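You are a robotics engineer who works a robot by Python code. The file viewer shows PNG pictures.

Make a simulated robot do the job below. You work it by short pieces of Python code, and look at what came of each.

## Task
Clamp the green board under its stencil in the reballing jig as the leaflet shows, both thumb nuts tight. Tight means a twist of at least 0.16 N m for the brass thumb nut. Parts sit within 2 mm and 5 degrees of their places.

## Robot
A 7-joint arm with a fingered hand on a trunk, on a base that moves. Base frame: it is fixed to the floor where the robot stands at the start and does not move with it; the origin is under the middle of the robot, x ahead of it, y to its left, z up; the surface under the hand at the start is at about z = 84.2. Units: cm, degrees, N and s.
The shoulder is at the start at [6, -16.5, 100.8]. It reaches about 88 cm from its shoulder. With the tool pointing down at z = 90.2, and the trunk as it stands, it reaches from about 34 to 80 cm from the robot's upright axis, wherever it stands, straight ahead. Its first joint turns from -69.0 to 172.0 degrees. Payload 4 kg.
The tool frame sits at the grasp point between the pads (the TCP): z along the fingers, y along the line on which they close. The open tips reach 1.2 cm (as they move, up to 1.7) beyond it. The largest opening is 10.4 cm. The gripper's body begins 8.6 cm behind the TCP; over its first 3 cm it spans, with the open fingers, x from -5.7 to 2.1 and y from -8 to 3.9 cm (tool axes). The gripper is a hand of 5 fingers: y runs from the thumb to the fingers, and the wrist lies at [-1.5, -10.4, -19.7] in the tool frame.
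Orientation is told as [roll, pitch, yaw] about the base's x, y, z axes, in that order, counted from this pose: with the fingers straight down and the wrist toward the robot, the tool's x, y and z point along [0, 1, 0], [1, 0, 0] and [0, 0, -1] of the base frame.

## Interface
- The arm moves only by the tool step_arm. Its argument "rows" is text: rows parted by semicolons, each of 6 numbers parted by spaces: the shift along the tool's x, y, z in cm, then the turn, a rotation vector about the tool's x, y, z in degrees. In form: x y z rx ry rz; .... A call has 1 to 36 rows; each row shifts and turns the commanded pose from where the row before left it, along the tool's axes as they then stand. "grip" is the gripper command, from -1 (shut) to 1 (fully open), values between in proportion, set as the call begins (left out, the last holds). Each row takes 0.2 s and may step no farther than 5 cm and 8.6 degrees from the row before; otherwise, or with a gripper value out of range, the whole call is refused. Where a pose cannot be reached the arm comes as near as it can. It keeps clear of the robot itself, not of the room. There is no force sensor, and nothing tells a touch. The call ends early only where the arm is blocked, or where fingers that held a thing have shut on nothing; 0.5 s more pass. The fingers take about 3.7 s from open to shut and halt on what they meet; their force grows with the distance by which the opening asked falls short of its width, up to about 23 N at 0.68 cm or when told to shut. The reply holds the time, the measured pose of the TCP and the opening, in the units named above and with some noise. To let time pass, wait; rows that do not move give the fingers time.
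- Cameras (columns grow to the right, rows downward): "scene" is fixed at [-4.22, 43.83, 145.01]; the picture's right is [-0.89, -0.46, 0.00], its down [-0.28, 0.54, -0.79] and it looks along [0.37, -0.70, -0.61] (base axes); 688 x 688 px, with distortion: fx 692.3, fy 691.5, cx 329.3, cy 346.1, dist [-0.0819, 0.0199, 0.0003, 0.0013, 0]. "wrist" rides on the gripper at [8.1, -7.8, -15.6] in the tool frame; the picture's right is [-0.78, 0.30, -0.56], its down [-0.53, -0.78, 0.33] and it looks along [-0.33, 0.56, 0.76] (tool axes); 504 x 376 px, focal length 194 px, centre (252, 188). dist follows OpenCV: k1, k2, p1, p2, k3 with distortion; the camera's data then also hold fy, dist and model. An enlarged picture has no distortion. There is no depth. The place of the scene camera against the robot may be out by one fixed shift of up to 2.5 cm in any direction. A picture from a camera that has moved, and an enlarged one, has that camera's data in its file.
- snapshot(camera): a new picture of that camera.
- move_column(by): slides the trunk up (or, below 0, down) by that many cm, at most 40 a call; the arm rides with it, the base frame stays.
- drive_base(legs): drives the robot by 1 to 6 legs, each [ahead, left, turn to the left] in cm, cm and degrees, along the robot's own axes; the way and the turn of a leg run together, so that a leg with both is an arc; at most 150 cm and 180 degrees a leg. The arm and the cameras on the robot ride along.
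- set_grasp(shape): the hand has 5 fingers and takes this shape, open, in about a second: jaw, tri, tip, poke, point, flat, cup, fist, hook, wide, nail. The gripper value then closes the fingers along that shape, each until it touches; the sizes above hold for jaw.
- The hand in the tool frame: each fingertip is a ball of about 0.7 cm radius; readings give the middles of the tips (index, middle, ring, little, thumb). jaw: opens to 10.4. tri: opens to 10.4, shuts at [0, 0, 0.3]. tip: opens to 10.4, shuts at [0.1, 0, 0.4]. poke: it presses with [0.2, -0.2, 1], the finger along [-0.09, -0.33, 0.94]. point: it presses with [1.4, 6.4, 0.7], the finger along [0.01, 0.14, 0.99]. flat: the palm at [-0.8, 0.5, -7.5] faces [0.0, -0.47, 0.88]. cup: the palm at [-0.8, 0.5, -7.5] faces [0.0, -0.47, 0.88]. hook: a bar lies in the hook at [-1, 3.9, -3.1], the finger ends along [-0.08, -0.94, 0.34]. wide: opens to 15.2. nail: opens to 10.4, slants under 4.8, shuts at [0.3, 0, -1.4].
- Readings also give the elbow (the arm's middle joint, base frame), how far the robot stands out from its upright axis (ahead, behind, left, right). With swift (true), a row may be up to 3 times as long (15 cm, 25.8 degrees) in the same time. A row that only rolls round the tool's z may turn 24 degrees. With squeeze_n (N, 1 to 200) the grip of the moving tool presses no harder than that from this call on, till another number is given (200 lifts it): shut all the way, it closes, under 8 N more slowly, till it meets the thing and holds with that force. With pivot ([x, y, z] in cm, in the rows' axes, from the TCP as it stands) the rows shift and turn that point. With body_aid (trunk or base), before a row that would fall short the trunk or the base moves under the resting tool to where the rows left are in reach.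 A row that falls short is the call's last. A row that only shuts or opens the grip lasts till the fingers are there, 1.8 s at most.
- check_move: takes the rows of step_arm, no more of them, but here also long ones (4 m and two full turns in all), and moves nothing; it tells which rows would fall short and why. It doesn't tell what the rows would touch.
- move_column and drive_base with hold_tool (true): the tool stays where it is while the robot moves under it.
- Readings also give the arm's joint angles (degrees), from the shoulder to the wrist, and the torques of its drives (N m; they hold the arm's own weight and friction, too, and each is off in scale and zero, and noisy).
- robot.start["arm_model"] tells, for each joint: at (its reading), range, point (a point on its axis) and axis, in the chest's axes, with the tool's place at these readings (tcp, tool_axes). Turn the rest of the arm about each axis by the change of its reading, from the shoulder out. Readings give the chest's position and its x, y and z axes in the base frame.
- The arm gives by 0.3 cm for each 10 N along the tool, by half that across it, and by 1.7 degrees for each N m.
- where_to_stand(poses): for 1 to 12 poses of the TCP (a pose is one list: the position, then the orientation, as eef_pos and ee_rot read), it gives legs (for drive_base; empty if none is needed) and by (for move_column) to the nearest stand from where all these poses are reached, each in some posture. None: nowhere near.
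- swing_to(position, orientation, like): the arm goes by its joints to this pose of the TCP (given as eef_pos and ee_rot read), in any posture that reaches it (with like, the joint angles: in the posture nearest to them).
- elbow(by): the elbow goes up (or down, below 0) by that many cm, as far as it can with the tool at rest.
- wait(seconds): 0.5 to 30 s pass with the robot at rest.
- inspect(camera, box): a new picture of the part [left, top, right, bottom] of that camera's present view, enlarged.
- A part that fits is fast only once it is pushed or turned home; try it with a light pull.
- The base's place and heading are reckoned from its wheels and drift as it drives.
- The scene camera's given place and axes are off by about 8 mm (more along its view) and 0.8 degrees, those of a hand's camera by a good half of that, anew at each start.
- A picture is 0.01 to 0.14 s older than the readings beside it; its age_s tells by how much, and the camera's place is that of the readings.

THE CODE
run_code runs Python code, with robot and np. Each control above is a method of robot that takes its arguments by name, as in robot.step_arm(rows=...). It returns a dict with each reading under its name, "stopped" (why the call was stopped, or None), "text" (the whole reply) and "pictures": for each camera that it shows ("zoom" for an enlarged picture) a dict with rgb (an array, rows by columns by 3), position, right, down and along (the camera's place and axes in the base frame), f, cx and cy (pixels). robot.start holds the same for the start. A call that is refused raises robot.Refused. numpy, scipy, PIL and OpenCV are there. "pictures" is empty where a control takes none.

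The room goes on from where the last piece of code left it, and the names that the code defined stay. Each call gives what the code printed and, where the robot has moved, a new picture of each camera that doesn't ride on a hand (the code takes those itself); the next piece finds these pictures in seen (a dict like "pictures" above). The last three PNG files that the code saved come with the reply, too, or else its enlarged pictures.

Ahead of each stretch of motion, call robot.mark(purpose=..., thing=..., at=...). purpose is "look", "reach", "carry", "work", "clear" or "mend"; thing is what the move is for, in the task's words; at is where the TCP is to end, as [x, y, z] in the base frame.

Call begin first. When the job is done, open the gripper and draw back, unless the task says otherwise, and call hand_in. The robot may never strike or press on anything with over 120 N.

Request:
begin()

```text
The code runs in /workdir/runs/start0.
clock: 0.0
eef_pos: [48.32, -1.43, 117.26]
ee_rot: [0.0, 0.1, 0.0]
finger_gap: 10.39
shape: jaw
fingertips: [[0.6, 5.83, 0.34], [-1.07, 5.79, 0.38], [-2.77, 5.87, 0.04], [-4.35, 5.7, -1.92], [0.0, -5.91, 0.21]]
joint angles: [120.5, 22.6, -63.2, 88.4, -97.3, 114.0, -117.2]
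joint torques: [14.03, 0.39, 5.3, -2.18, -0.6, -0.33, -0.16]
elbow: [33.05, -27.89, 118.19]
trunk travel left (down, up): [-50.3, 40.7]
robot x, y, heading: [0.01, 0.02, 0.1]
stands out: [55.9, 24.0, 24.0, 35.8]
chest position: [0.19, -0.21, 100.92]
chest axes: [[1.0, 0.0, -0.0025], [0.0, 1.0, 0.0017], [0.0025, -0.0017, 1.0]]
at 0 s; pictures: scene
```

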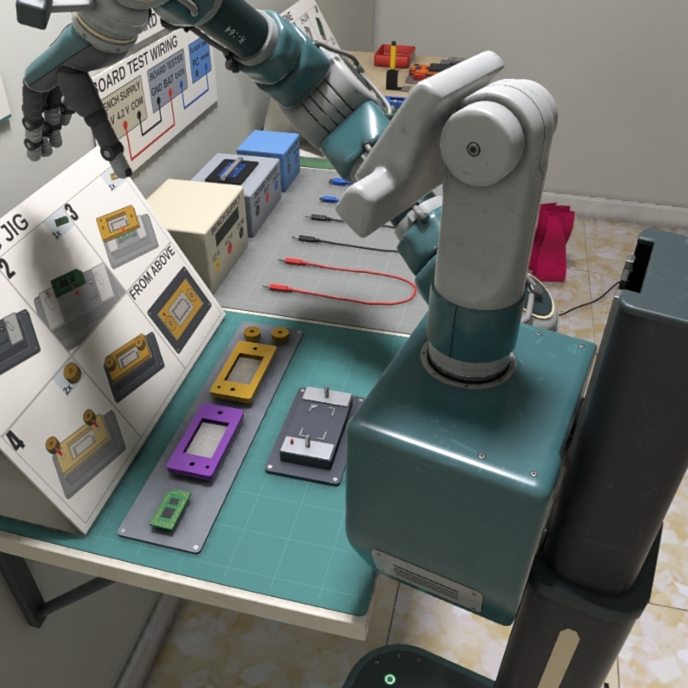

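```python
from PIL import Image
import cv2
print(robot.start.keys())
print(robot.start['arm_model'])
p=robot.start['pictures']['scene']
print({k:v for k,v in p.items() if k!='rgb'})
a=robot.inspect(camera='scene',box=[0,140,240,380])
b=robot.inspect(camera='scene',box=[0,300,240,540])
w=robot.snapshot(camera='wrist')
Image.fromarray(a['pictures']['zoom']['rgb']).save('a.png')
Image.fromarray(b['pictures']['zoom']['rgb']).save('b.png')
Image.fromarray(w['pictures']['wrist']['rgb']).save('w.png')
print(w['text']); print(a['text'])
print({k:v for k,v in w['pictures']['wrist'].items() if k!='rgb'})
print({k:v for k,v in a['pictures']['zoom'].items() if k!='rgb'})
```

```text
dict_keys(['stopped', 'text', 'clock', 'eef_pos', 'ee_rot', 'finger_gap', 'shape', 'fingertips', 'joint angles', 'joint torques', 'elbow', 'trunk travel left (down, up)', 'robot x, y, heading', 'stands out', 'chest position', 'chest axes', 'pictures', 'arm_model'])
{'at': [120.54, 22.58, -63.19, 88.44, -97.33, 113.99, -117.18], 'range': [[-66.0, 170.0], [-23.0, 147.0], [-147.0, 147.0], [2.0, 144.0], [-164.0, 164.0], [-115.0, 115.0], [-172.0, 172.0]], 'point': [[5.75, -9.33, 0.02], [5.75, -16.33, 0.03], [13.85, -20.24, 4.85], [32.87, -27.71, 17.2], [35.34, -20.18, 23.99], [37.21, -2.46, 36.48], [40.54, -2.47, 32.1]], 'axis': [[0.0, -1.0, 0.0017], [0.5103, -0.0015, -0.86], [0.794, -0.3833, 0.4718], [-0.6044, -0.4153, 0.6798], [0.0861, 0.8143, 0.574], [-0.7083, 0.4552, -0.5395], [0.6051, -0.002, -0.7962]], 'slides': [False, False, False, False, False, False, False], 'tcp': [47.74, -1.01, 16.79], 'tool_axes': [[-0.0002, 1.0, -0.0028], [1.0, 0.0003, 0.0041], [0.0041, -0.0027, -1.0]]}
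{'position': array([ -4.22,  43.83, 145.01]), 'right': array([-0.8867, -0.4623,  0.    ]), 'down': array([-0.2823,  0.5416, -0.7918]), 'along': array([ 0.366 , -0.7022, -0.6107]), 'f': 692.3, 'cx': 329.3, 'cy': 346.1, 'fy': 691.5, 'dist': array([-0.0819,  0.0199,  0.0003,  0.0013,  0.    ]), 'model': 'radial', 'age_s': 0.046}
taken
2.76 times; it has an f, cx and cy of its own
{'position': array([ 40.41,   6.54, 132.99]), 'right': array([ 0.2966, -0.7753,  0.5577]), 'down': array([-0.7768, -0.5355, -0.3313]), 'along': array([ 0.5554, -0.335 , -0.7611]), 'f': 194.0, 'cx': 252.0, 'cy': 188.0, 'age_s': 0.028}
{'position': array([ -4.22,  43.83, 145.01]), 'right': array([-0.8867, -0.4623,  0.    ]), 'down': array([-0.2823,  0.5416, -0.7918]), 'along': array([ 0.366 , -0.7022, -0.6107]), 'f': 1912.0, 'cx': 935.0, 'cy': 588.9, 'age_s': 0.046}
at 0 s; pictures: a.png, b.png, w.png
```

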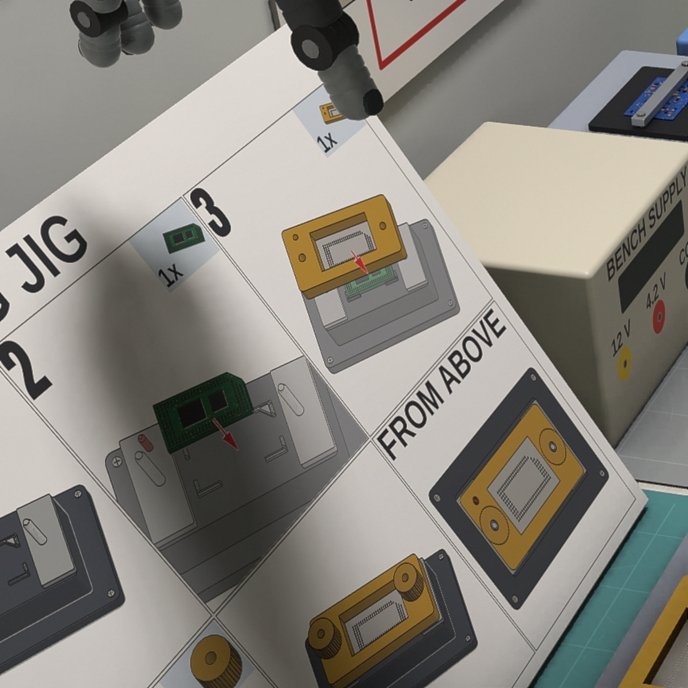

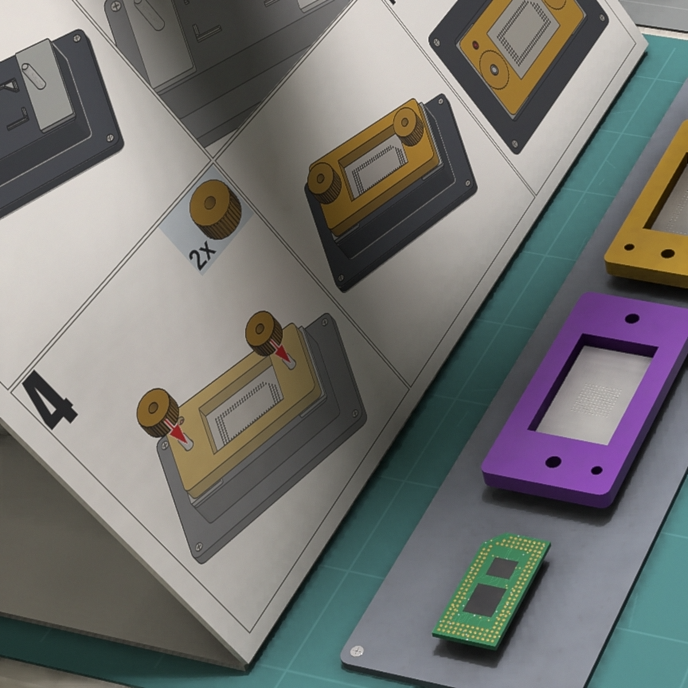

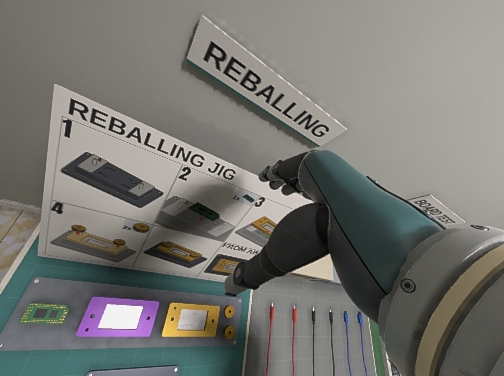

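```python
def zoom(cam,box,name=None):
    r=robot.inspect(camera=cam,box=box)
    p=r['pictures']['zoom']
    if name: Image.fromarray(p['rgb']).save(name)
    return p
Z={}
Z['jig']=zoom('scene',[255,375,370,490],'a.png')
Z['yel']=zoom('scene',[195,310,305,420],'b.png')
Z['brd']=zoom('scene',[120,455,230,565],'c.png')
for k in Z: print(k,Z[k]['f'],Z[k]['cx'],Z[k]['cy'])
```

```text
jig 4113.3 444.7 -171.9
yel 4302.7 838.7 225.8
brd 4204.3 1293.1 -664.5
at 0 s; pictures: a.png, b.png, c.png
```

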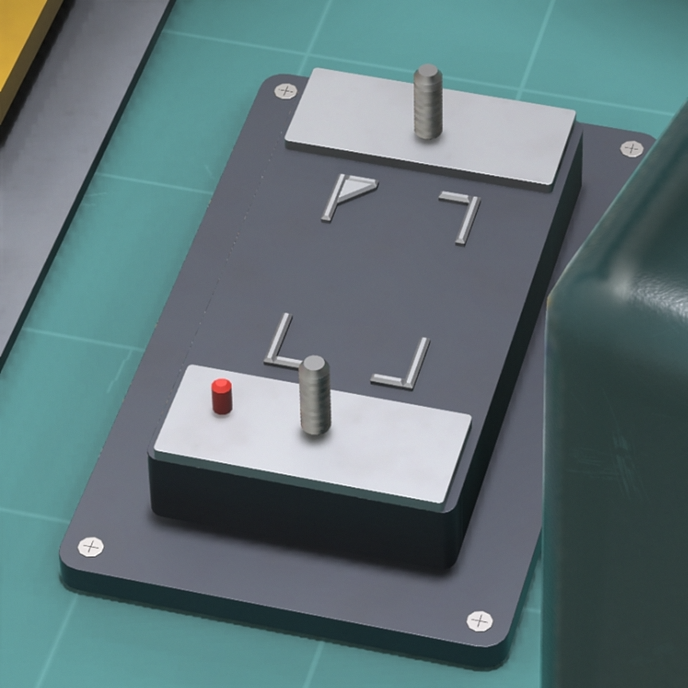

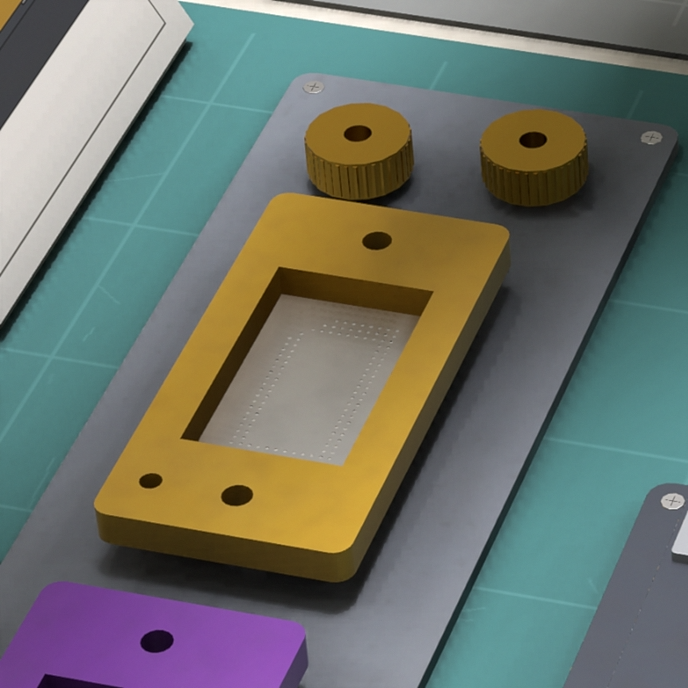

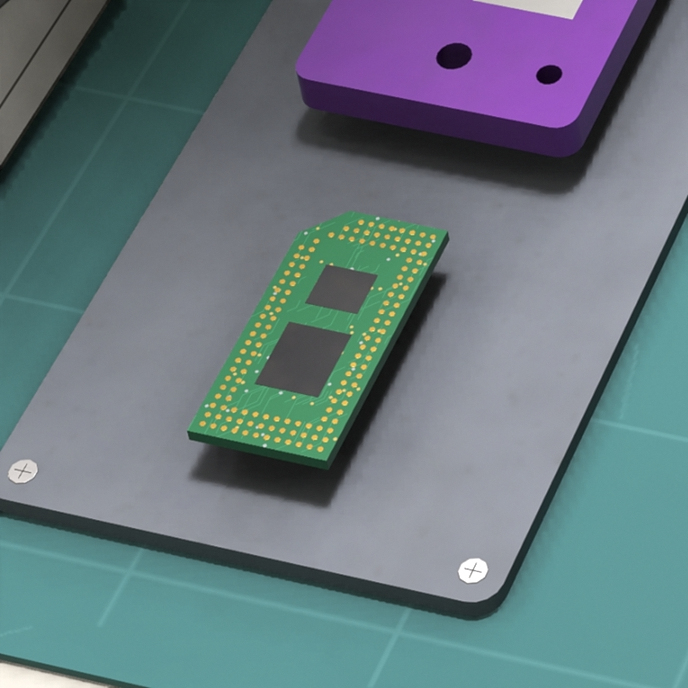

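```python
zoom('scene',[20,245,135,360],'a.png')
zoom('scene',[125,255,235,365],'b.png')
zoom('scene',[75,180,175,280],'c.png')
pass
```

```text
at 0 s; pictures: a.png, b.png, c.png
```

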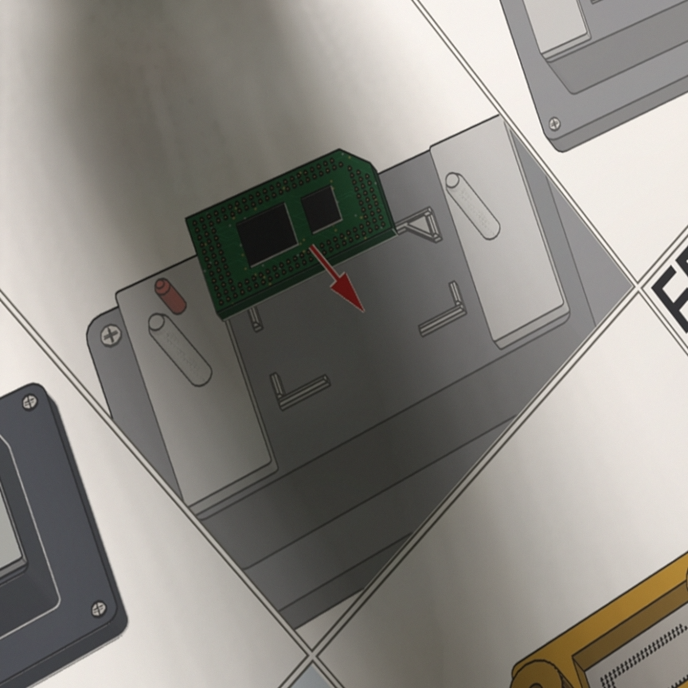

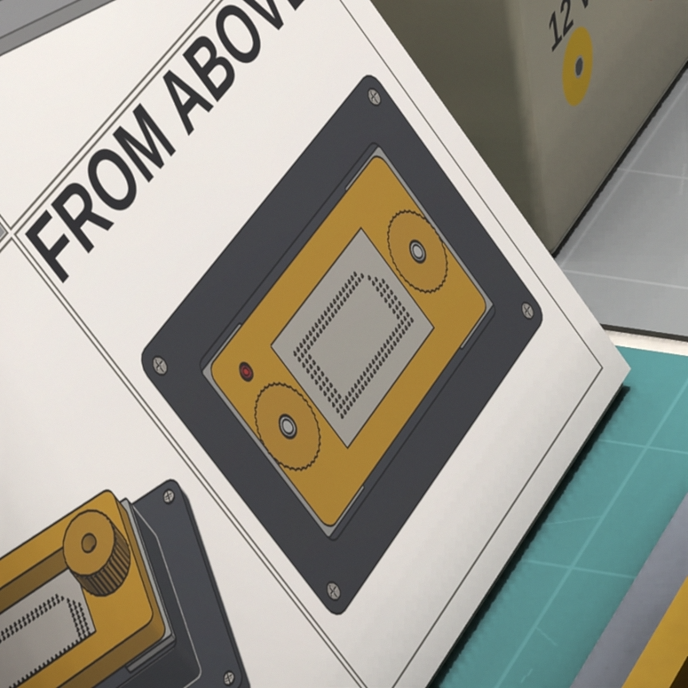

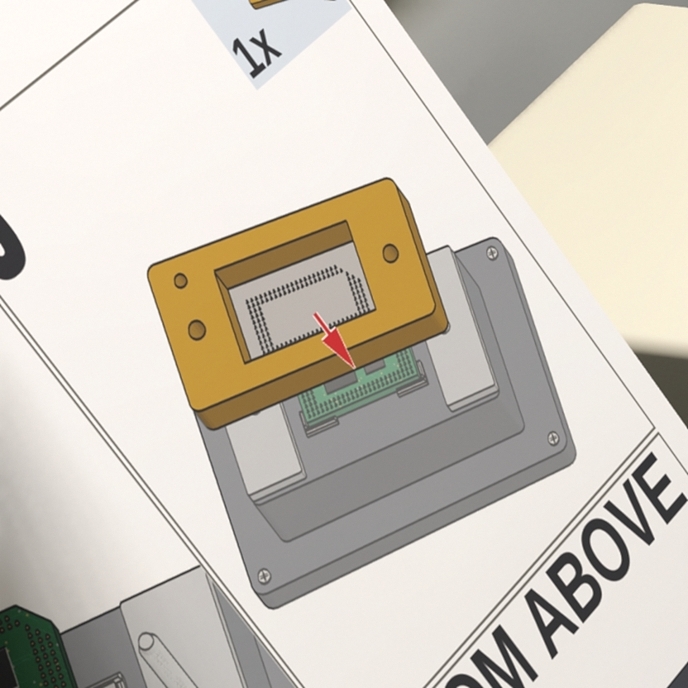

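```python
Z['w0leaf']=zoom('wrist',[40,110,290,296],'a.png')
Z['w0brd']=zoom('wrist',[5,275,105,350],'b.png')
Z['w0yel']=zoom('wrist',[150,283,250,358],'c.png')
pass
```

```text
at 0 s; pictures: a.png, b.png, c.png
```

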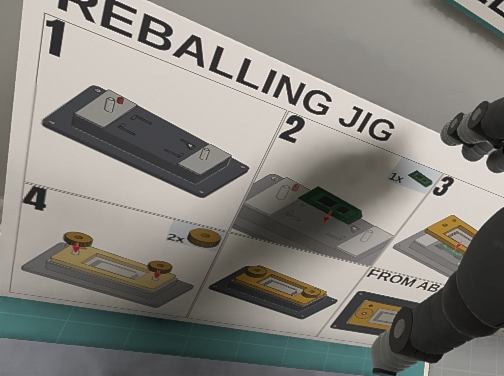

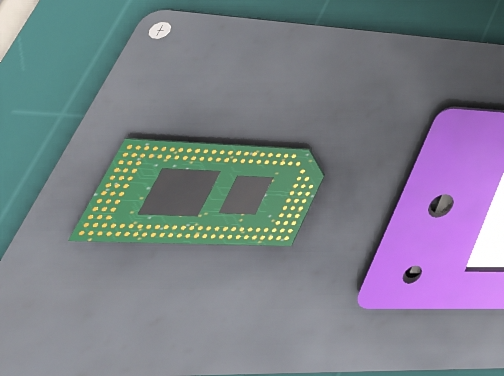

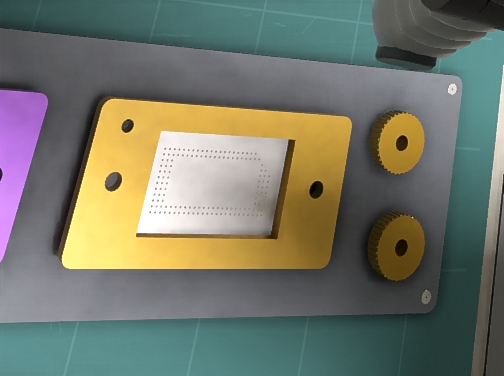

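```python
def ray(p,u,v):
    d=p['along']+p['right']*(u-p['cx'])/p['f']+p['down']*(v-p['cy'])/p['f']
    return np.array(p['position'],float),d/np.linalg.norm(d)
def onz(p,u,v,z):
    o,d=ray(p,u,v); return o+d*(z-o[2])/d[2]
def tri(rays):
    A=np.zeros((3,3));b=np.zeros(3)
    for o,d in rays:
        M=np.eye(3)-np.outer(d,d);A+=M;b+=M@o
    x=np.linalg.solve(A,b)
    return x,[np.linalg.norm(np.cross(x-o,d)) for o,d in rays]
np.set_printoptions(precision=2,suppress=True,linewidth=160)
for n,a,b in [('screwFL',('brd',22,471),('w0brd',160,30)),('brdFL',('brd',188,431),('w0brd',126,138)),('brdNL',('brd',327,461),('w0brd',69,240)),('brdNR',('brd',448,229),('w0brd',291,246)),
 ('screwFR',('yel',314,87),('w0yel',452,89)),('screwNR',('yel',651,137),('w0yel',426,297)),('nutF',('yel',357,133),('w0yel',402,143)),('nutN',('yel',532,139),('w0yel',401,247)),
 ('hR',('yel',377,240),('w0yel',316,189)),('hL',('yel',237,495),('w0yel',113,181)),('hP',('yel',150,481),('w0yel',127,126))]:
    print(n,*tri([ray(Z[a[0]],*a[1:]),ray(Z[b[0]],*b[1:])]))
Z['w0jig']=zoom('wrist',[70,290,240,376],'a.png')
Z['pur']=zoom('scene',[150,385,260,495],'b.png')
```

```text
screwFL [35.75 14.44 86.29] [np.float64(0.343886315926163), np.float64(0.34388631592614544)]
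brdFL [33.19 13.03 87.24] [np.float64(0.3835196945169793), np.float64(0.3835196945169712)]
brdNL [30.74 12.46 87.22] [np.float64(0.39601680546129486), np.float64(0.3960168054612987)]
brdNR [31.87  7.58 87.34] [np.float64(0.4081184464641297), np.float64(0.4081184464641264)]
screwFR [ 44.22 -22.02  86.46] [np.float64(0.42633498562647776), np.float64(0.4263349856264755)]
screwNR [ 36.32 -23.93  86.4 ] [np.float64(0.45635990172720253), np.float64(0.4563599017272028)]
nutF [ 41.37 -19.58  87.71] [np.float64(0.4251364344204635), np.float64(0.4251364344204754)]
nutN [ 37.78 -21.17  87.67] [np.float64(0.45827975833498685), np.float64(0.45827975833497625)]
hR [ 38.69 -16.16  87.98] [np.float64(0.45534647481223284), np.float64(0.4553464748122332)]
hL [36.75 -7.86 87.98] [np.float64(0.44427208381320304), np.float64(0.44427208381319644)]
hP [38.52 -7.42 88.01] [np.float64(0.4174862268565537), np.float64(0.4174862268565589)]
at 0 s; pictures: a.png, b.png
```

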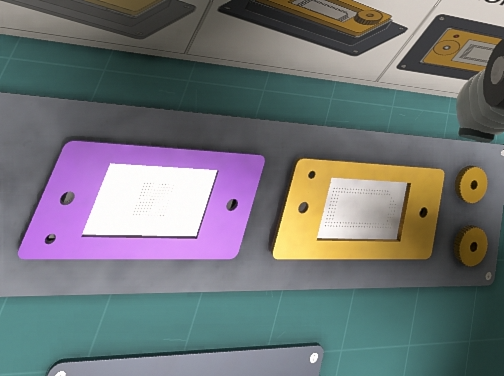

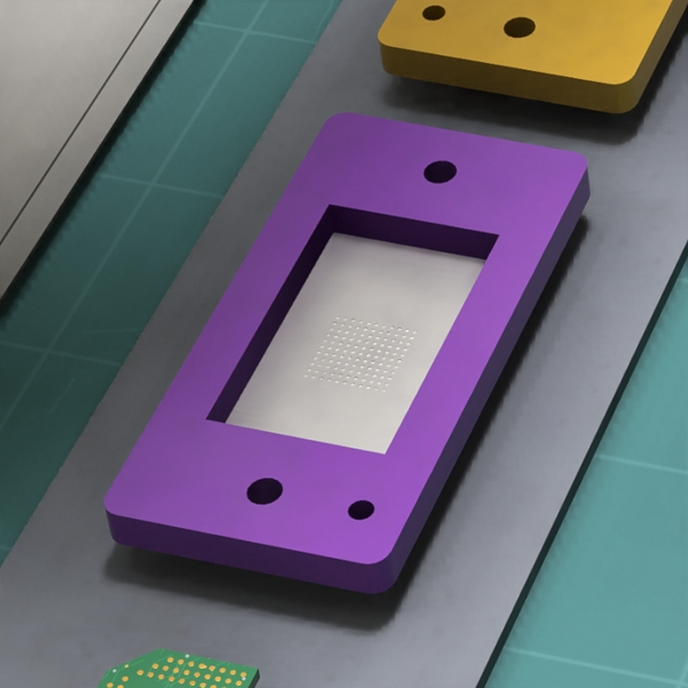

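```python
from scipy.spatial.transform import Rotation as Rot
from scipy.optimize import least_squares
AM=robot.start['arm_model']
q0=np.array(AM['at']);PT=np.array(AM['point']);AX=np.array(AM['axis']);AX/=np.linalg.norm(AX,axis=1)[:,None]
RNG=np.array(AM['range']);T0=np.array(AM['tcp']);RT0=np.array(AM['tool_axes']).T
def rod(a,t):
    K=np.array([[0,-a[2],a[1]],[a[2],0,-a[0]],[-a[1],a[0],0]]);return np.eye(3)+np.sin(t)*K+(1-np.cos(t))*K@K
def fk(q,full=False):
    R=np.eye(3);t=np.zeros(3);ps=[];axs=[]
    for i in range(7):
        ps.append(R@PT[i]+t);axs.append(R@AX[i])
        Ri=rod(AX[i],np.radians(q[i]-q0[i]));ti=PT[i]-Ri@PT[i]
        t=R@ti+t;R=R@Ri
    if full: return R@T0+t,R@RT0,np.array(ps),np.array(axs)
    return R@T0+t,R@RT0
RB=np.array([[0,1,0],[1,0,0],[0,0,-1.]]).T
def RM(rpy): return Rot.from_euler('xyz',rpy,degrees=True).as_matrix()@RB
def rpy_of(R): return Rot.from_matrix(R@RB.T).as_euler('xyz',degrees=True)
def ik(p,R,qi,margin=4):
    q=np.array(qi,float)
    lo=RNG[:,0]+margin;hi=RNG[:,1]-margin
    q=np.clip(q,lo,hi)
    for it in range(60):
        pp,RR,ps,axs=fk(q,True)
        e=np.r_[p-pp,20*Rot.from_matrix(R@RR.T).as_rotvec()]
        if np.linalg.norm(e)<0.02: return q,True
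        J=np.vstack([np.cross(axs,pp-ps).T,20*axs.T])
        w=np.ones(7)
        for k in range(3):
            Jw=J*w
            dq=np.degrees(w*(Jw.T@np.linalg.solve(Jw@Jw.T+1.0*np.eye(6),e)))
            bad=((q>=hi-1e-6)&(dq>0))|((q<=lo+1e-6)&(dq<0))
            if not bad.any(): break
            w[bad]=0
        m=np.abs(dq).max()
        if m>15:dq*=15/m
        q=np.clip(q+dq,lo,hi)
    return q,False
for n,uv,z in [('studL',(315,427),87.5),('studR',(428,133),87.5),('scrFL',(91,546),85),('scrNL',(480,621),85),('scrFR',(286,91),85),('scrNR',(632,149),85)]:
    print(n,onz(Z['jig'],*uv,z),onz(Z['jig'],*uv,z+1.7))
print(onz(Z['w0jig'],314,357,85),onz(Z['w0brd'],160,30,84.7),onz(Z['w0yel'],452,89,84.7),onz(Z['w0yel'],426,297,84.7))
print(onz(Z['brd'],22,471,84.7),onz(Z['yel'],314,87,84.7),onz(Z['yel'],651,137,84.7))
import time
t=time.time()
for dz in [-13,-23,-33,-43]:
  for y in [-30,-20,-8,5]:
    s=''
    for x in [36,42,48,54,60]:
        p=np.array([x,y,dz+2.])
        q,ok=ik(p,RM([0,0,30]),q0)
        if not ok: s+='     ---     ';continue
        lim=[]
        for sg in (-1,1):
            qq=q.copy();a=30
            while abs(a-30)<200:
                qn,ok=ik(p,RM([0,0,a+sg*10]),qq)
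                if not ok or np.abs(qn-qq).max()>40:break
                qq=qn;a+=sg*10
            lim.append(a)
        s+=' [%4d,%4d] '%tuple(lim)
    print(dz,y,s)
print(time.time()-t)
```

```text
studL [23.73 -4.39 87.5 ] [22.91 -2.97 89.2 ]
studR [ 25.74 -12.89  87.5 ] [ 24.85 -11.21  89.2 ]
scrFL [27.27 -1.68 85.  ] [26.38 -0.39 86.7 ]
scrNL [19.68 -3.48 85.  ] [19.   -2.14 86.7 ]
scrFR [ 30.46 -15.13  85.  ] [ 29.48 -13.46  86.7 ]
scrNR [ 22.87 -16.94  85.  ] [ 22.11 -15.22  86.7 ]
[ 29.69 -13.26  85.  ] [35.82 14.98 84.7 ] [ 44.58 -22.67  84.7 ] [ 36.42 -24.55  84.7 ]
[36.58 13.39 84.7 ] [ 45.59 -24.53  84.7 ] [ 37.43 -26.51  84.7 ]
-13 -30      ---          ---          ---          ---          ---     
-13 -20      ---      [-170,  30]  [-170,  30]  [-160,  30]      ---     
-13 -8      ---      [-170,  50]  [-170,  50]  [-170,  40]  [-120,  30] 
-13 5  [-170,  70]  [-170,  70]  [-170,  60]  [-120,  50]  [-100,  40] 
-23 -30  [  10,  70]      ---          ---          ---          ---     
-23 -20      ---      [  10,  30]  [-170,  30]  [-170,  30]      ---     
-23 -8      ---      [-170,  50]  [-170,  50]  [-170,  40]  [-140,  40] 
-23 5  [-170,  80]  [-170,  70]  [-170,  60]  [-170,  50]  [-110,  50] 
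-33 -30  [   0,  30]  [-170,  90]      ---          ---          ---     
-33 -20  [  30,  40]  [-170,  40]  [-170,  30]  [-170,  30]  [-170,  30] 
-33 -8      ---      [-170,  60]  [-170,  50]  [-170,  40]  [-160,  40] 
-33 5  [-170,  80]  [-170,  70]  [-170,  60]  [-170,  60]  [-100,  50] 
-43 -30  [  20,  30]  [ -10,  30]  [-170,  30]      ---          ---     
-43 -20  [  10,  50]  [  10,  40]  [-170,  40]  [-170,  30]  [-150,  30] 
-43 -8  [  30,  70]  [  30,  70]  [-170,  60]  [-170,  50]  [-130,  40] 
-43 5      ---      [-170,  80]  [-170,  70]  [-130,  60]  [ -90,  50] 
2.726950168609619
at 0 s; pictures: none, as the robot has not moved
```

```python
r=robot.where_to_stand(poses=[[32,10,86,0,0,13],[24,-7,87,0,0,13],[38,-12,86,0,0,13],[41,-20,86,0,0,13],[23,-3,88,0,0,45],[23,-3,88,0,0,-120],[25,-11,88,0,0,45],[25,-11,88,0,0,-120]])
print(r['text'])
for (x,y,dz) in [(45,-7,-13),(45,0,-13),(45,0,-25),(45,0,-35),(45,-7,-30),(42,4,-30)]:
    print(x,y,dz)
    p=np.array([x,y,dz],float);q=q0.copy()
    for s in np.linspace(0,1,8): q,ok=ik(T0*(1-s)+p*s,RM([0,0,13*s]),q)
    for a in [20,30,40,50]+list(range(40,-151,-10)):
        q,ok=ik(p,RM([0,0,a]),q)
        if a in (50,10,-30,-60,-90,-120,-150): print('  ',a,ok,q.round(0),fk(q,True)[2][3].round(0))
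```

```text
legs: []
by: 30.0
45 -7 -13
   50 True [  87.   58.  -74.  124.  -94.   67. -162.] [ 26. -44.  -0.]
   10 True [  92.   50.  -78.  132. -115.   87. -109.] [ 29. -41.   1.]
   -30 True [  98.   37.  -85.  127. -112.  111.  -66.] [ 34. -35.   4.]
   -60 True [ 112.   27. -102.  117.  -93.  111.  -36.] [ 35. -30.  12.]
   -90 True [ 117.   21. -110.  106.  -75.  111.  -13.] [ 35. -26.  14.]
   -120 True [ 118.   18. -115.   95.  -59.  111.    7.] [ 35. -25.  15.]
   -150 True [ 117.   20. -117.   87.  -46.  108.   29.] [ 35. -26.  14.]
45 0 -13
   50 True [  90.   46.  -77.  123. -101.   68. -150.] [ 31. -39.   1.]
   10 True [  95.   37.  -82.  128. -116.   90. -100.] [ 34. -35.   3.]
   -30 True [ 101.   24.  -89.  120. -109.  111.  -59.] [ 37. -28.   6.]
   -60 True [ 112.   15. -101.  109.  -90.  111.  -31.] [ 37. -23.  12.]
   -90 True [ 116.    9. -108.   97.  -71.  111.  -10.] [ 36. -20.  14.]
   -120 True [ 116.    7. -113.   86.  -55.  111.   10.] [ 36. -19.  14.]
   -150 True [ 115.    9. -115.   80.  -42.  107.   32.] [ 37. -20.  14.]
45 0 -25
   50 True [  85.   46.  -95.  123. -118.   53. -145.] [ 31. -40.  -2.]
   10 True [  82.   37.  -93.  128. -136.   83.  -96.] [ 34. -35.  -4.]
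   -30 True [  82.   23.  -92.  121. -130.  111.  -58.] [ 37. -28.  -5.]
   -60 True [  94.   15. -103.  110. -107.  111.  -26.] [ 39. -23.   2.]
   -90 True [  96.   10. -106.   97.  -88.  111.   -4.] [ 39. -20.   3.]
   -120 True [  95.    9. -106.   87.  -73.  111.   17.] [ 40. -20.   3.]
   -150 True [  93.   12. -104.   80.  -62.  107.   38.] [ 39. -22.   1.]
45 0 -35
   50 True [  82.   43. -109.  117. -134.   41. -136.] [ 32. -38.  -4.]
   10 True [  71.   36. -100.  122. -152.   76.  -93.] [ 33. -35.  -9.]
   -30 True [  65.   24.  -92.  115. -149.  108.  -63.] [ 35. -28. -14.]
   -60 True [  77.   14. -103.  104. -124.  111.  -28.] [ 38. -23.  -8.]
   -90 True [  80.    9. -105.   92. -104.  111.   -5.] [ 39. -20.  -6.]
   -120 True [  79.    9. -102.   81.  -89.  111.   15.] [ 39. -19.  -7.]
   -150 True [ 76.  11. -96.  75. -80. 108.  37.] [ 38. -21.  -8.]
45 -7 -30
   50 True [  81.   58.  -99.  123. -118.   44. -156.] [ 25. -44.  -3.]
   10 True [  74.   51.  -94.  130. -144.   74. -102.] [ 28. -41.  -6.]
   -30 True [  70.   37.  -89.  125. -143.  107.  -67.] [ 32. -35. -10.]
   -60 True [  84.   27. -102.  116. -120.  111.  -31.] [ 37. -30.  -4.]
   -90 True [  88.   21. -106.  104. -100.  111.   -7.] [ 38. -27.  -1.]
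   -120 True [  87.   20. -104.   93.  -85.  111.   14.] [ 38. -26.  -2.]
   -150 True [  85.   23. -100.   86.  -73.  108.   35.] [ 38. -28.  -3.]
42 4 -30
   50 True [  85.   38. -105.  125. -132.   50. -128.] [ 33. -36.  -3.]
   10 True [  78.   29.  -99.  127. -145.   86.  -86.] [ 36. -31.  -7.]
   -30 True [  78.   15.  -98.  118. -133.  111.  -50.] [ 38. -23.  -7.]
   -60 True [  87.    7. -105.  107. -109.  111.  -19.] [ 40. -18.  -2.]
   -90 True [  88.    3. -106.   95.  -91.  111.    2.] [ 40. -16.  -1.]
   -120 True [  86.    4. -103.   85.  -79.  111.   23.] [ 40. -17.  -3.]
   -150 True [ 83.   8. -99.  80. -69. 106.  45.] [ 39. -19.  -4.]
at 0 s; pictures: scene
```

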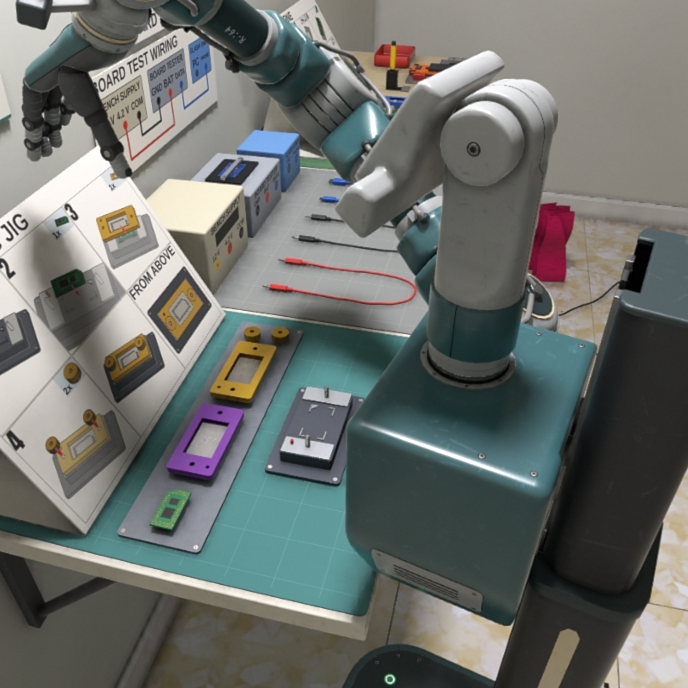

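```python
robot.mark(purpose='reach',thing='green board',at=[26.3,-6.4,117.3])
r=robot.drive_base(legs=[[-22,-5,0]])
print(r['text'])
w=robot.snapshot(camera='wrist')
print(w.keys())
Image.fromarray(w['pictures']['wrist']['rgb']).save('w.png')
print({k:v for k,v in w['pictures']['wrist'].items() if k!='rgb'})
```

```text
clock: 3.4
eef_pos: [44.82, -2.28, 117.39]
ee_rot: [0.1, 0.1, 0.0]
finger_gap: 10.39
shape: jaw
fingertips: [[0.6, 5.83, 0.34], [-1.07, 5.79, 0.38], [-2.77, 5.87, 0.04], [-4.35, 5.7, -1.92], [0.0, -5.91, 0.21]]
joint angles: [120.6, 22.6, -63.2, 88.3, -97.3, 114.0, -117.2]
joint torques: [14.15, 0.04, 5.42, -2.34, -0.63, -0.34, -0.15]
elbow: [29.71, -28.98, 118.31]
trunk travel left (down, up): [-50.3, 40.7]
robot x, y, heading: [-3.7, -1.09, -0.1]
stands out: [56.0, 24.0, 24.0, 35.8]
chest position: [-3.47, -0.98, 100.77]
chest axes: [[1.0, 0.0, -0.0025], [0.0, 1.0, 0.0017], [0.0025, -0.0017, 1.0]]
stopped in leg 1: the robot was blocked (the scanner: something stands in the base's way); the commanded pose is now the measured one
dict_keys(['stopped', 'text', 'taken', 'pictures'])
{'position': array([ 36.97,   5.71, 132.99]), 'right': array([ 0.3 , -0.78,  0.56]), 'down': array([-0.78, -0.53, -0.33]), 'along': array([ 0.55, -0.33, -0.76]), 'f': 194.0, 'cx': 252.0, 'cy': 188.0, 'age_s': 0.028}
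at 3 s; pictures: scene, w.png
```

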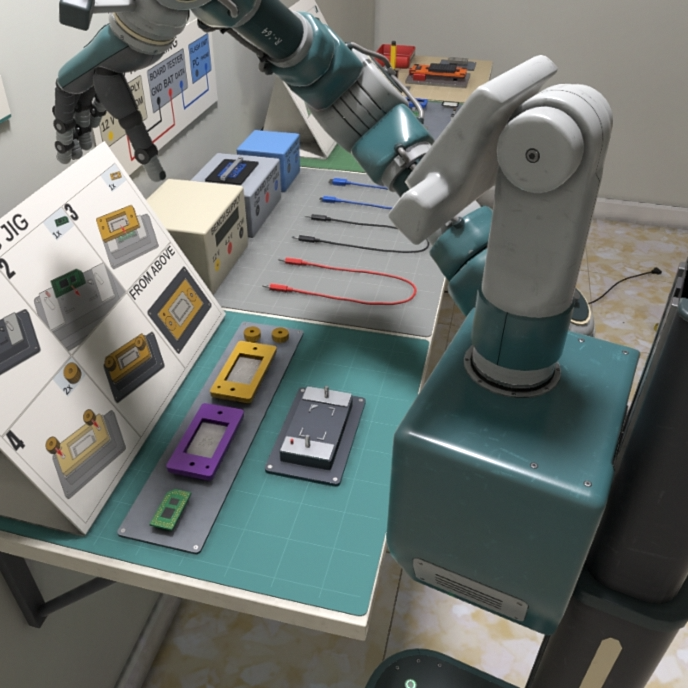

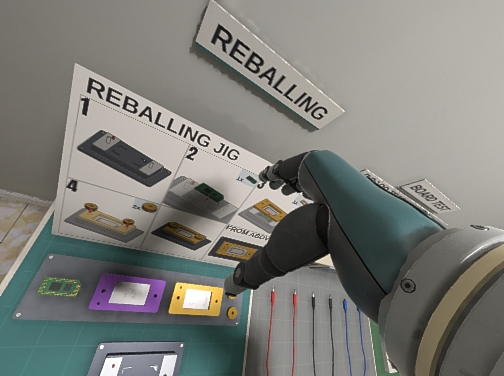

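```python
Z['w1brd']=zoom('wrist',[8,248,108,323])
Z['w1yel']=zoom('wrist',[160,260,260,335])
Z['w1jig']=zoom('wrist',[85,301,185,376],'c.png')
Z['jig1']=zoom('scene',[255,375,370,490])
zoom('scene',[430,170,688,428],'a.png')
zoom('scene',[430,430,688,688],'b.png')
print({k:v for k,v in Z['w1jig'].items() if k!='rgb'})
print(repr(Z['w1jig']['right'].tolist()),Z['w1jig']['position'].tolist())
rng=np.random.default_rng(0)
def ranges(p,n=14,a0s=(13,)):
    out=[]
    for a0 in a0s:
      for k in range(n):
        qi=q0 if k==0 else rng.uniform(RNG[:,0],RNG[:,1])
        q,ok=ik(p,RM([0,0,a0]),qi,2)
        if not ok: continue
        lim=[]
        for sg in (-1,1):
            qq=q.copy();a=a0
            while abs(a-a0)<200:
                qn,ok=ik(p,RM([0,0,a+sg*10]),qq,2)
                if not ok or np.abs(qn-qq).max()>40:break
                qq=qn;a+=sg*10
            lim.append(a)
        if tuple(lim) not in [o[0] for o in out]: out.append((tuple(lim),q.round(0)))
    return out
for dz in [-13,-25,-35,-43,-52]:
    for xy in [(26.5,-2),(28.5,-10.5)]:
        print(dz,xy,ranges(np.array([*xy,dz],float),8,(13,-77,103)))
```

```text
{'position': array([ 36.97,   5.71, 132.99]), 'right': array([ 0.3 , -0.78,  0.56]), 'down': array([-0.78, -0.53, -0.33]), 'along': array([ 0.55, -0.33, -0.76]), 'f': 972.5, 'cx': 838.6, 'cy': -566.5, 'age_s': 0.028}
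[0.2962, -0.7769, 0.5556] [36.97, 5.71, 132.99]
-13 (26.5, -2) [((-257, -47), array([ 128.,    8., -101.,  133.,  -56.,   99.,   10.])), ((103, 293), array([  50.,   31.,  -29.,  141.,  101., -102.,   -6.])), ((103, 303), array([ 155.,   38., -145.,  141.,  -15.,   30.,  112.]))]
-13 (28.5, -10.5) [((-267, -77), array([ 127.,   27., -105.,  142.,  -64.,  104.,    3.])), ((93, 273), array([ 151.,   64., -143.,  138.,  141.,  -53.,  -57.]))]
-25 (26.5, -2) [((-257, -57), array([ 104.,    3., -110.,  133.,  -78.,  100.,   23.])), ((103, 303), array([ 27.,  36., -34., 142.,  80., -95., -25.]))]
-25 (28.5, -10.5) [((93, 183), array([-40., 132.,  16., 138., 145., -25., -81.])), ((93, 273), array([ 32.,  65., -37., 138., -82.,  76., 138.]))]
-35 (26.5, -2) [((-267, -27), array([  85.,    4., -119.,  127.,  -97.,  104.,   24.])), ((-277, -27), array([  79.,    7., -114.,  127.,   79., -112., -157.])), ((93, 303), array([  81.,   52., -115.,  134., -103.,   36.,  157.])), ((83, 303), array([   0.,   20.,  -22.,  134., -122.,  105.,  129.]))]
-35 (28.5, -10.5) [((-277, -57), array([  84.,   23., -120.,  135., -109.,  107.,   15.])), ((-77, -57), array([ -21.,  -21.,  -27.,  135.,  -71., -108.,   64.])), ((73, 303), array([ 36.,  68., -63., 131., -91.,  59., 128.]))]
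-43 (26.5, -2) [((-37, 103), array([  61.,   33., -127.,  137.,   -2.,  -90.,  110.])), ((-277, -7), array([  73.,    5., -123.,  118., -110.,  104.,   20.])), ((-87, 123), array([ -27.,  -21.,  -35.,  118.,  -70., -104.,   87.])), ((-87, 13), array([-21., -14., -39., 118., 116., 112., -90.])), ((63, 103), array([  92.,   33., -145.,  125., -135.,   10., -170.])), ((-87, 303), array([  75.,   46., -123.,  125.,   68.,  -27.,  -23.])), ((-87, 103), array([  91.,   34., -145.,  125.,   46.,  -11.,    8.]))]
-43 (28.5, -10.5) [((-97, 213), array([-37.,  -9.,  -1., 139.,   5., -67., -21.])), ((-277, -27), array([  72.,   23., -124.,  125., -122.,  105.,   12.])), ((33, 303), array([  -8.,   29.,  -11.,  122., -116.,   95.,  108.]))]
-52 (26.5, -2) [((-57, 103), array([  65.,   19., -144.,  122.,   -3.,  -83.,  130.])), ((-107, 103), array([ 22.,  41., -94., 122., -18., -74.,  85.])), ((-107, 13), array([   6.,   40.,  -76.,  122.,  160.,   70., -108.])), ((-277, -17), array([  61.,    5., -126.,  104., -123.,  101.,   14.])), ((-277, -57), array([  55.,    9., -120.,  104.,   51., -107., -170.])), ((63, 103), array([  77.,   31., -142.,  111., -142.,    7., -170.])), ((-97, 103), array([  78.,   29., -145.,  111.,   17.,   -6.,   32.])), ((53, 303), array([  -1.,   33.,  -40.,  111., -123.,   70.,  115.])), ((-97, 303), array([ 23.,  45., -73., 111.,  66., -49., -52.]))]
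-52 (28.5, -10.5) [((-117, 213), array([-37.,   5.,  -7., 123.,   3., -50.,  -6.])), ((-277, -37), array([  60.,   22., -125.,  111., -133.,  100.,    7.])), ((33, 303), array([  68.,   52., -127.,  108.,  -79.,   20.,  110.]))]
at 3 s; pictures: c.png, a.png, b.png
```

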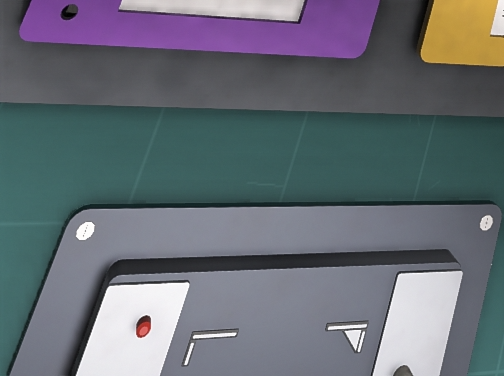

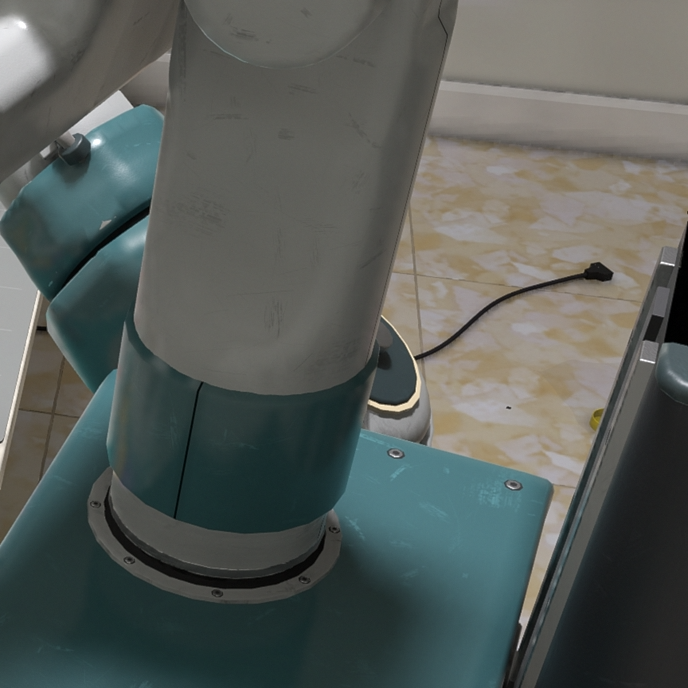

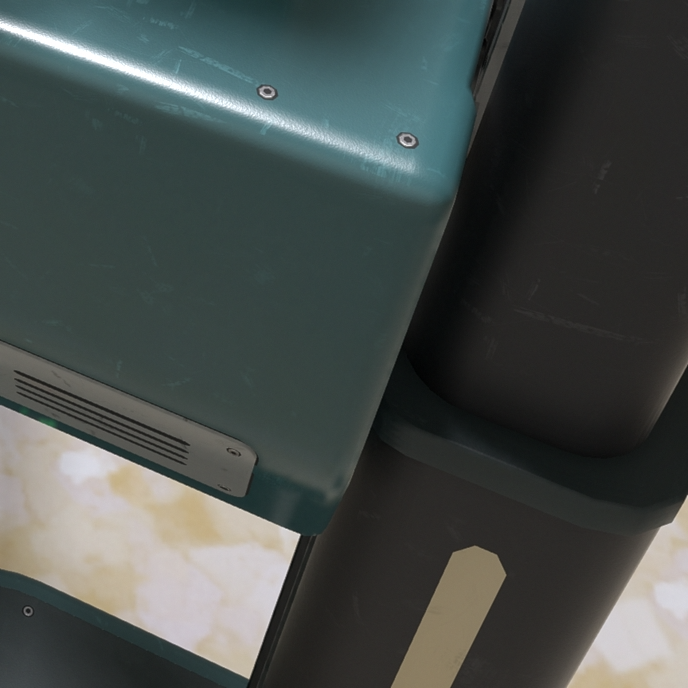

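```python
def rel(st,p):
    c,s=np.cos(np.radians(st[2])),np.sin(np.radians(st[2]))
    d=np.array(p[:2])-st[:2]
    return np.array([c*d[0]+s*d[1],-s*d[0]+c*d[1],p[2]-st[3]])
for st in [(2,-43,52,100.8),(2,-45,50,100.8),(2,-46,55,100.8),(1,-46,45,100.8)]:
    print(st)
    for n,p in [('brd',(32,10.5,86)),('frame',(38,-12,86)),('nutF',(41.5,-20,86)),('nutN',(38,-21.5,86)),('sL',(23,-3,88)),('sR',(25,-11.3,88)),('sRup',(25,-11.3,95))]:
        pr=rel(st,p);q=q0.copy()
        for s in np.linspace(0,1,8): q,ok=ik(T0*(1-s)+pr*s,RM([0,0,(13-st[2])*s]),q,2)
        lim=[]
        for sg in (-1,1):
            qq=q.copy();a=13
            while abs(a-13)<200:
                qn,ok2=ik(pr,RM([0,0,a+sg*10-st[2]]),qq,2)
                if not ok2 or np.abs(qn-qq).max()>40:break
                qq=qn;a+=sg*10
            lim.append(a)
        print('  ',n,pr.round(0),ok,q.round(0),lim,fk(q,True)[2][3].round(0))
```

```text
(2, -43, 52, 100.8)
   brd [ 61.   9. -15.] True [  96.    1.  -90.   73. -120.  104.  -74.] [-37, 103] [ 40. -15.   4.]
   frame [ 47.  -9. -15.] True [  96.   38.  -87.  124. -114.  113.  -62.] [-187, 103] [ 34. -36.   3.]
   nutF [ 42. -17. -15.] True [  96.   55.  -85.  136. -115.  111.  -67.] [-187, 93] [ 27. -43.   2.]
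   nutN [ 39. -15. -15.] True [ 100.   52.  -89.  141. -109.  113.  -58.] [-187, 13] [ 28. -42.   4.]
   sL [ 44.   8. -13.] True [ 105.    7.  -92.  107. -102.  113.  -46.] [-187, 123] [ 39. -18.   9.]
   sR [ 39.   1. -13.] True [108.  17. -92. 125. -95. 113. -38.] [-187, 123] [ 37. -24.  10.]
   sRup [39.  1. -6.] True [119.  18. -89. 120. -86. 113. -44.] [-187, 123] [ 35. -25.  16.]
(2, -45, 50, 100.8)
   brd [ 62.  13. -15.] True [  96.   -5.  -90.   64. -120.  101.  -78.] [-17, 93] [ 39. -11.   4.]
   frame [ 48.  -6. -15.] True [  95.   33.  -86.  119. -116.  113.  -64.] [-187, 103] [ 35. -33.   3.]
   nutF [ 45. -14. -15.] True [  94.   49.  -85.  131. -116.  111.  -68.] [-187, 93] [ 30. -41.   2.]
   nutN [ 41. -12. -15.] True [  98.   46.  -88.  137. -111.  113.  -59.] [-187, 93] [ 31. -39.   4.]
   sL [ 46.  11. -13.] True [ 103.    3.  -90.  101. -105.  113.  -50.] [-187, 113] [ 39. -16.   8.]
   sR [ 41.   4. -13.] True [107.  13. -91. 119. -98. 113. -41.] [-187, 113] [ 38. -22.  10.]
   sRup [41.  4. -6.] True [117.  14. -88. 115. -89. 113. -47.] [-187, 123] [ 36. -23.  15.]
(2, -46, 55, 100.8)
   brd [ 63.   8. -15.] True [  96.    0.  -90.   66. -121.  102.  -77.] [-27, 93] [ 40. -15.   3.]
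   frame [ 48. -10. -15.] True [  96.   38.  -87.  120. -115.  113.  -63.] [-187, 103] [ 34. -36.   3.]
   nutF [ 44. -17. -15.] True [  96.   54.  -86.  133. -115.  111.  -66.] [-187, 93] [ 27. -43.   2.]
   nutN [ 41. -15. -15.] True [ 100.   51.  -90.  138. -110.  113.  -57.] [-187, 33] [ 28. -41.   4.]
   sL [ 47.   7. -13.] True [ 104.    7.  -92.  102. -104.  113.  -49.] [-187, 113] [ 39. -19.   8.]
   sR [ 42.   1. -13.] True [108.  18. -93. 120. -97. 113. -40.] [-187, 123] [ 37. -25.  10.]
   sRup [42.  1. -6.] True [118.  18. -91. 116. -88. 113. -46.] [-187, 123] [ 35. -25.  15.]
(1, -46, 45, 100.8)
   brd [ 62.  18. -15.] True [  96.  -13.  -91.   54. -120.   97.  -83.] [3, 93] [38. -7.  4.]
   frame [ 50.  -2. -15.] True [  95.   26.  -87.  113. -118.  110.  -68.] [-187, 93] [ 37. -30.   3.]
   nutF [ 47. -10. -15.] True [  93.   42.  -84.  126. -118.  110.  -71.] [-187, 93] [ 32. -38.   2.]
   nutN [ 43.  -9. -15.] True [  95.   40.  -85.  131. -114.  113.  -64.] [-187, 93] [ 33. -37.   3.]
   sL [ 46.  15. -13.] True [ 101.   -2.  -89.   96. -109.  113.  -56.] [-67, 113] [ 39. -13.   7.]
   sR [ 42.   8. -13.] True [ 104.    9.  -90.  115. -102.  113.  -47.] [-187, 113] [ 39. -19.   9.]
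   sRup [42.  8. -6.] True [114.   9. -87. 111. -93. 113. -52.] [-187, 113] [ 37. -20.  14.]
at 3 s; pictures: none, as the robot has not moved
```

```python
th=50.;D=np.array([0,-17.]);h=np.radians(th/2)
wv=np.array([[np.cos(h),np.sin(h)],[-np.sin(h),np.cos(h)]])@D*h/np.sin(h)
robot.mark(purpose='reach',thing='green board',at=[34.4,-7.8,117.3])
r=robot.drive_base(legs=[[6,-26,0],[float(wv[0]),float(wv[1]),th]])
print(r['text'])
w=robot.snapshot(camera='wrist')
Image.fromarray(w['pictures']['wrist']['rgb']).save('w.png')
print({k:v for k,v in w['pictures']['wrist'].items() if k!='rgb'})
```

```text
clock: 7.8
eef_pos: [34.37, -8.26, 117.41]
ee_rot: [0.1, 0.1, 50.0]
finger_gap: 10.39
shape: jaw
fingertips: [[0.6, 5.83, 0.34], [-1.07, 5.79, 0.38], [-2.77, 5.87, 0.04], [-4.35, 5.7, -1.92], [0.0, -5.91, 0.21]]
joint angles: [120.6, 22.5, -63.2, 88.3, -97.3, 114.0, -117.2]
joint torques: [13.86, 0.68, 5.56, -1.94, -0.5, -0.3, -0.11]
elbow: [44.68, -36.64, 117.97]
trunk travel left (down, up): [-50.3, 40.7]
robot x, y, heading: [1.89, -44.64, 50.2]
stands out: [56.0, 24.0, 24.0, 35.8]
chest position: [2.6, -44.32, 100.81]
chest axes: [[0.6434, 0.7655, -0.0026], [-0.7655, 0.6434, 0.0016], [0.0029, 0.001, 1.0]]
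{'position': array([ 23.15,  -8.88, 132.99]), 'right': array([ 0.78, -0.27,  0.56]), 'down': array([-0.09, -0.94, -0.33]), 'along': array([ 0.61,  0.21, -0.76]), 'f': 194.0, 'cx': 252.0, 'cy': 188.0, 'age_s': 0.024}
at 8 s; pictures: scene, w.png
```

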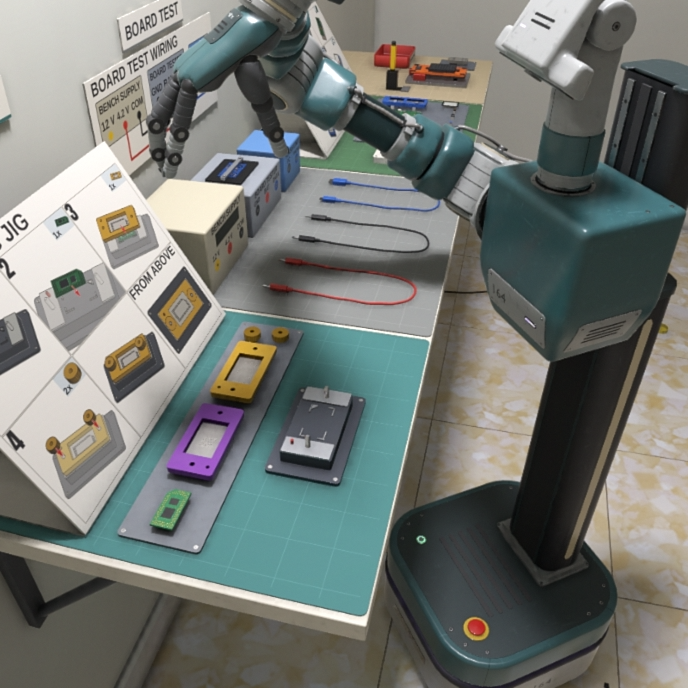

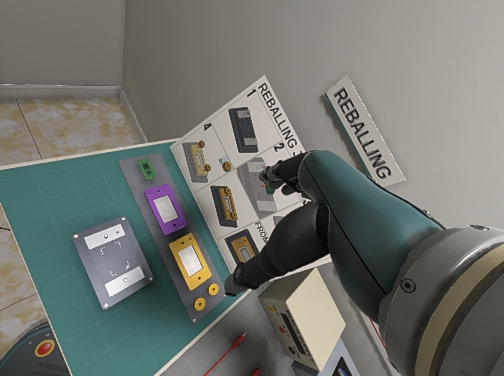

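```python
for i in range(4):
    p=robot.snapshot(camera='wrist')['pictures']['wrist'];print(p['position'].tolist(),p['along'].tolist(),p['right'].tolist())
Z['w2jig']=zoom('wrist',[50,212,185,313],'a.png')
Z['w2brd']=zoom('wrist',[100,135,184,198],'b.png')
Z['w2yel']=zoom('wrist',[135,230,265,327],'c.png')
print({k:v for k,v in Z['w2brd'].items() if k!='rgb'})
print(r['eef_pos'],r['ee_rot'],r['joint angles'])
```

```text
[23.15, -8.88, 132.99] [0.613, 0.2086, -0.7621] [0.7849, -0.272, 0.5568]
[23.15, -8.88, 132.99] [0.613, 0.2086, -0.7621] [0.7849, -0.272, 0.5568]
[23.15, -8.88, 132.99] [0.613, 0.2086, -0.7621] [0.7849, -0.272, 0.5568]
[23.15, -8.88, 132.99] [0.613, 0.2086, -0.7621] [0.7849, -0.272, 0.5568]
{'position': array([ 23.15,  -8.88, 132.99]), 'right': array([ 0.78, -0.27,  0.56]), 'down': array([-0.09, -0.94, -0.33]), 'along': array([ 0.61,  0.21, -0.76]), 'f': 1157.8, 'cx': 908.5, 'cy': 316.3, 'age_s': 0.024}
[34.37, -8.26, 117.41] [0.1, 0.1, 50.0] [120.6, 22.5, -63.2, 88.3, -97.3, 114.0, -117.2]
at 8 s; pictures: a.png, b.png, c.png
```

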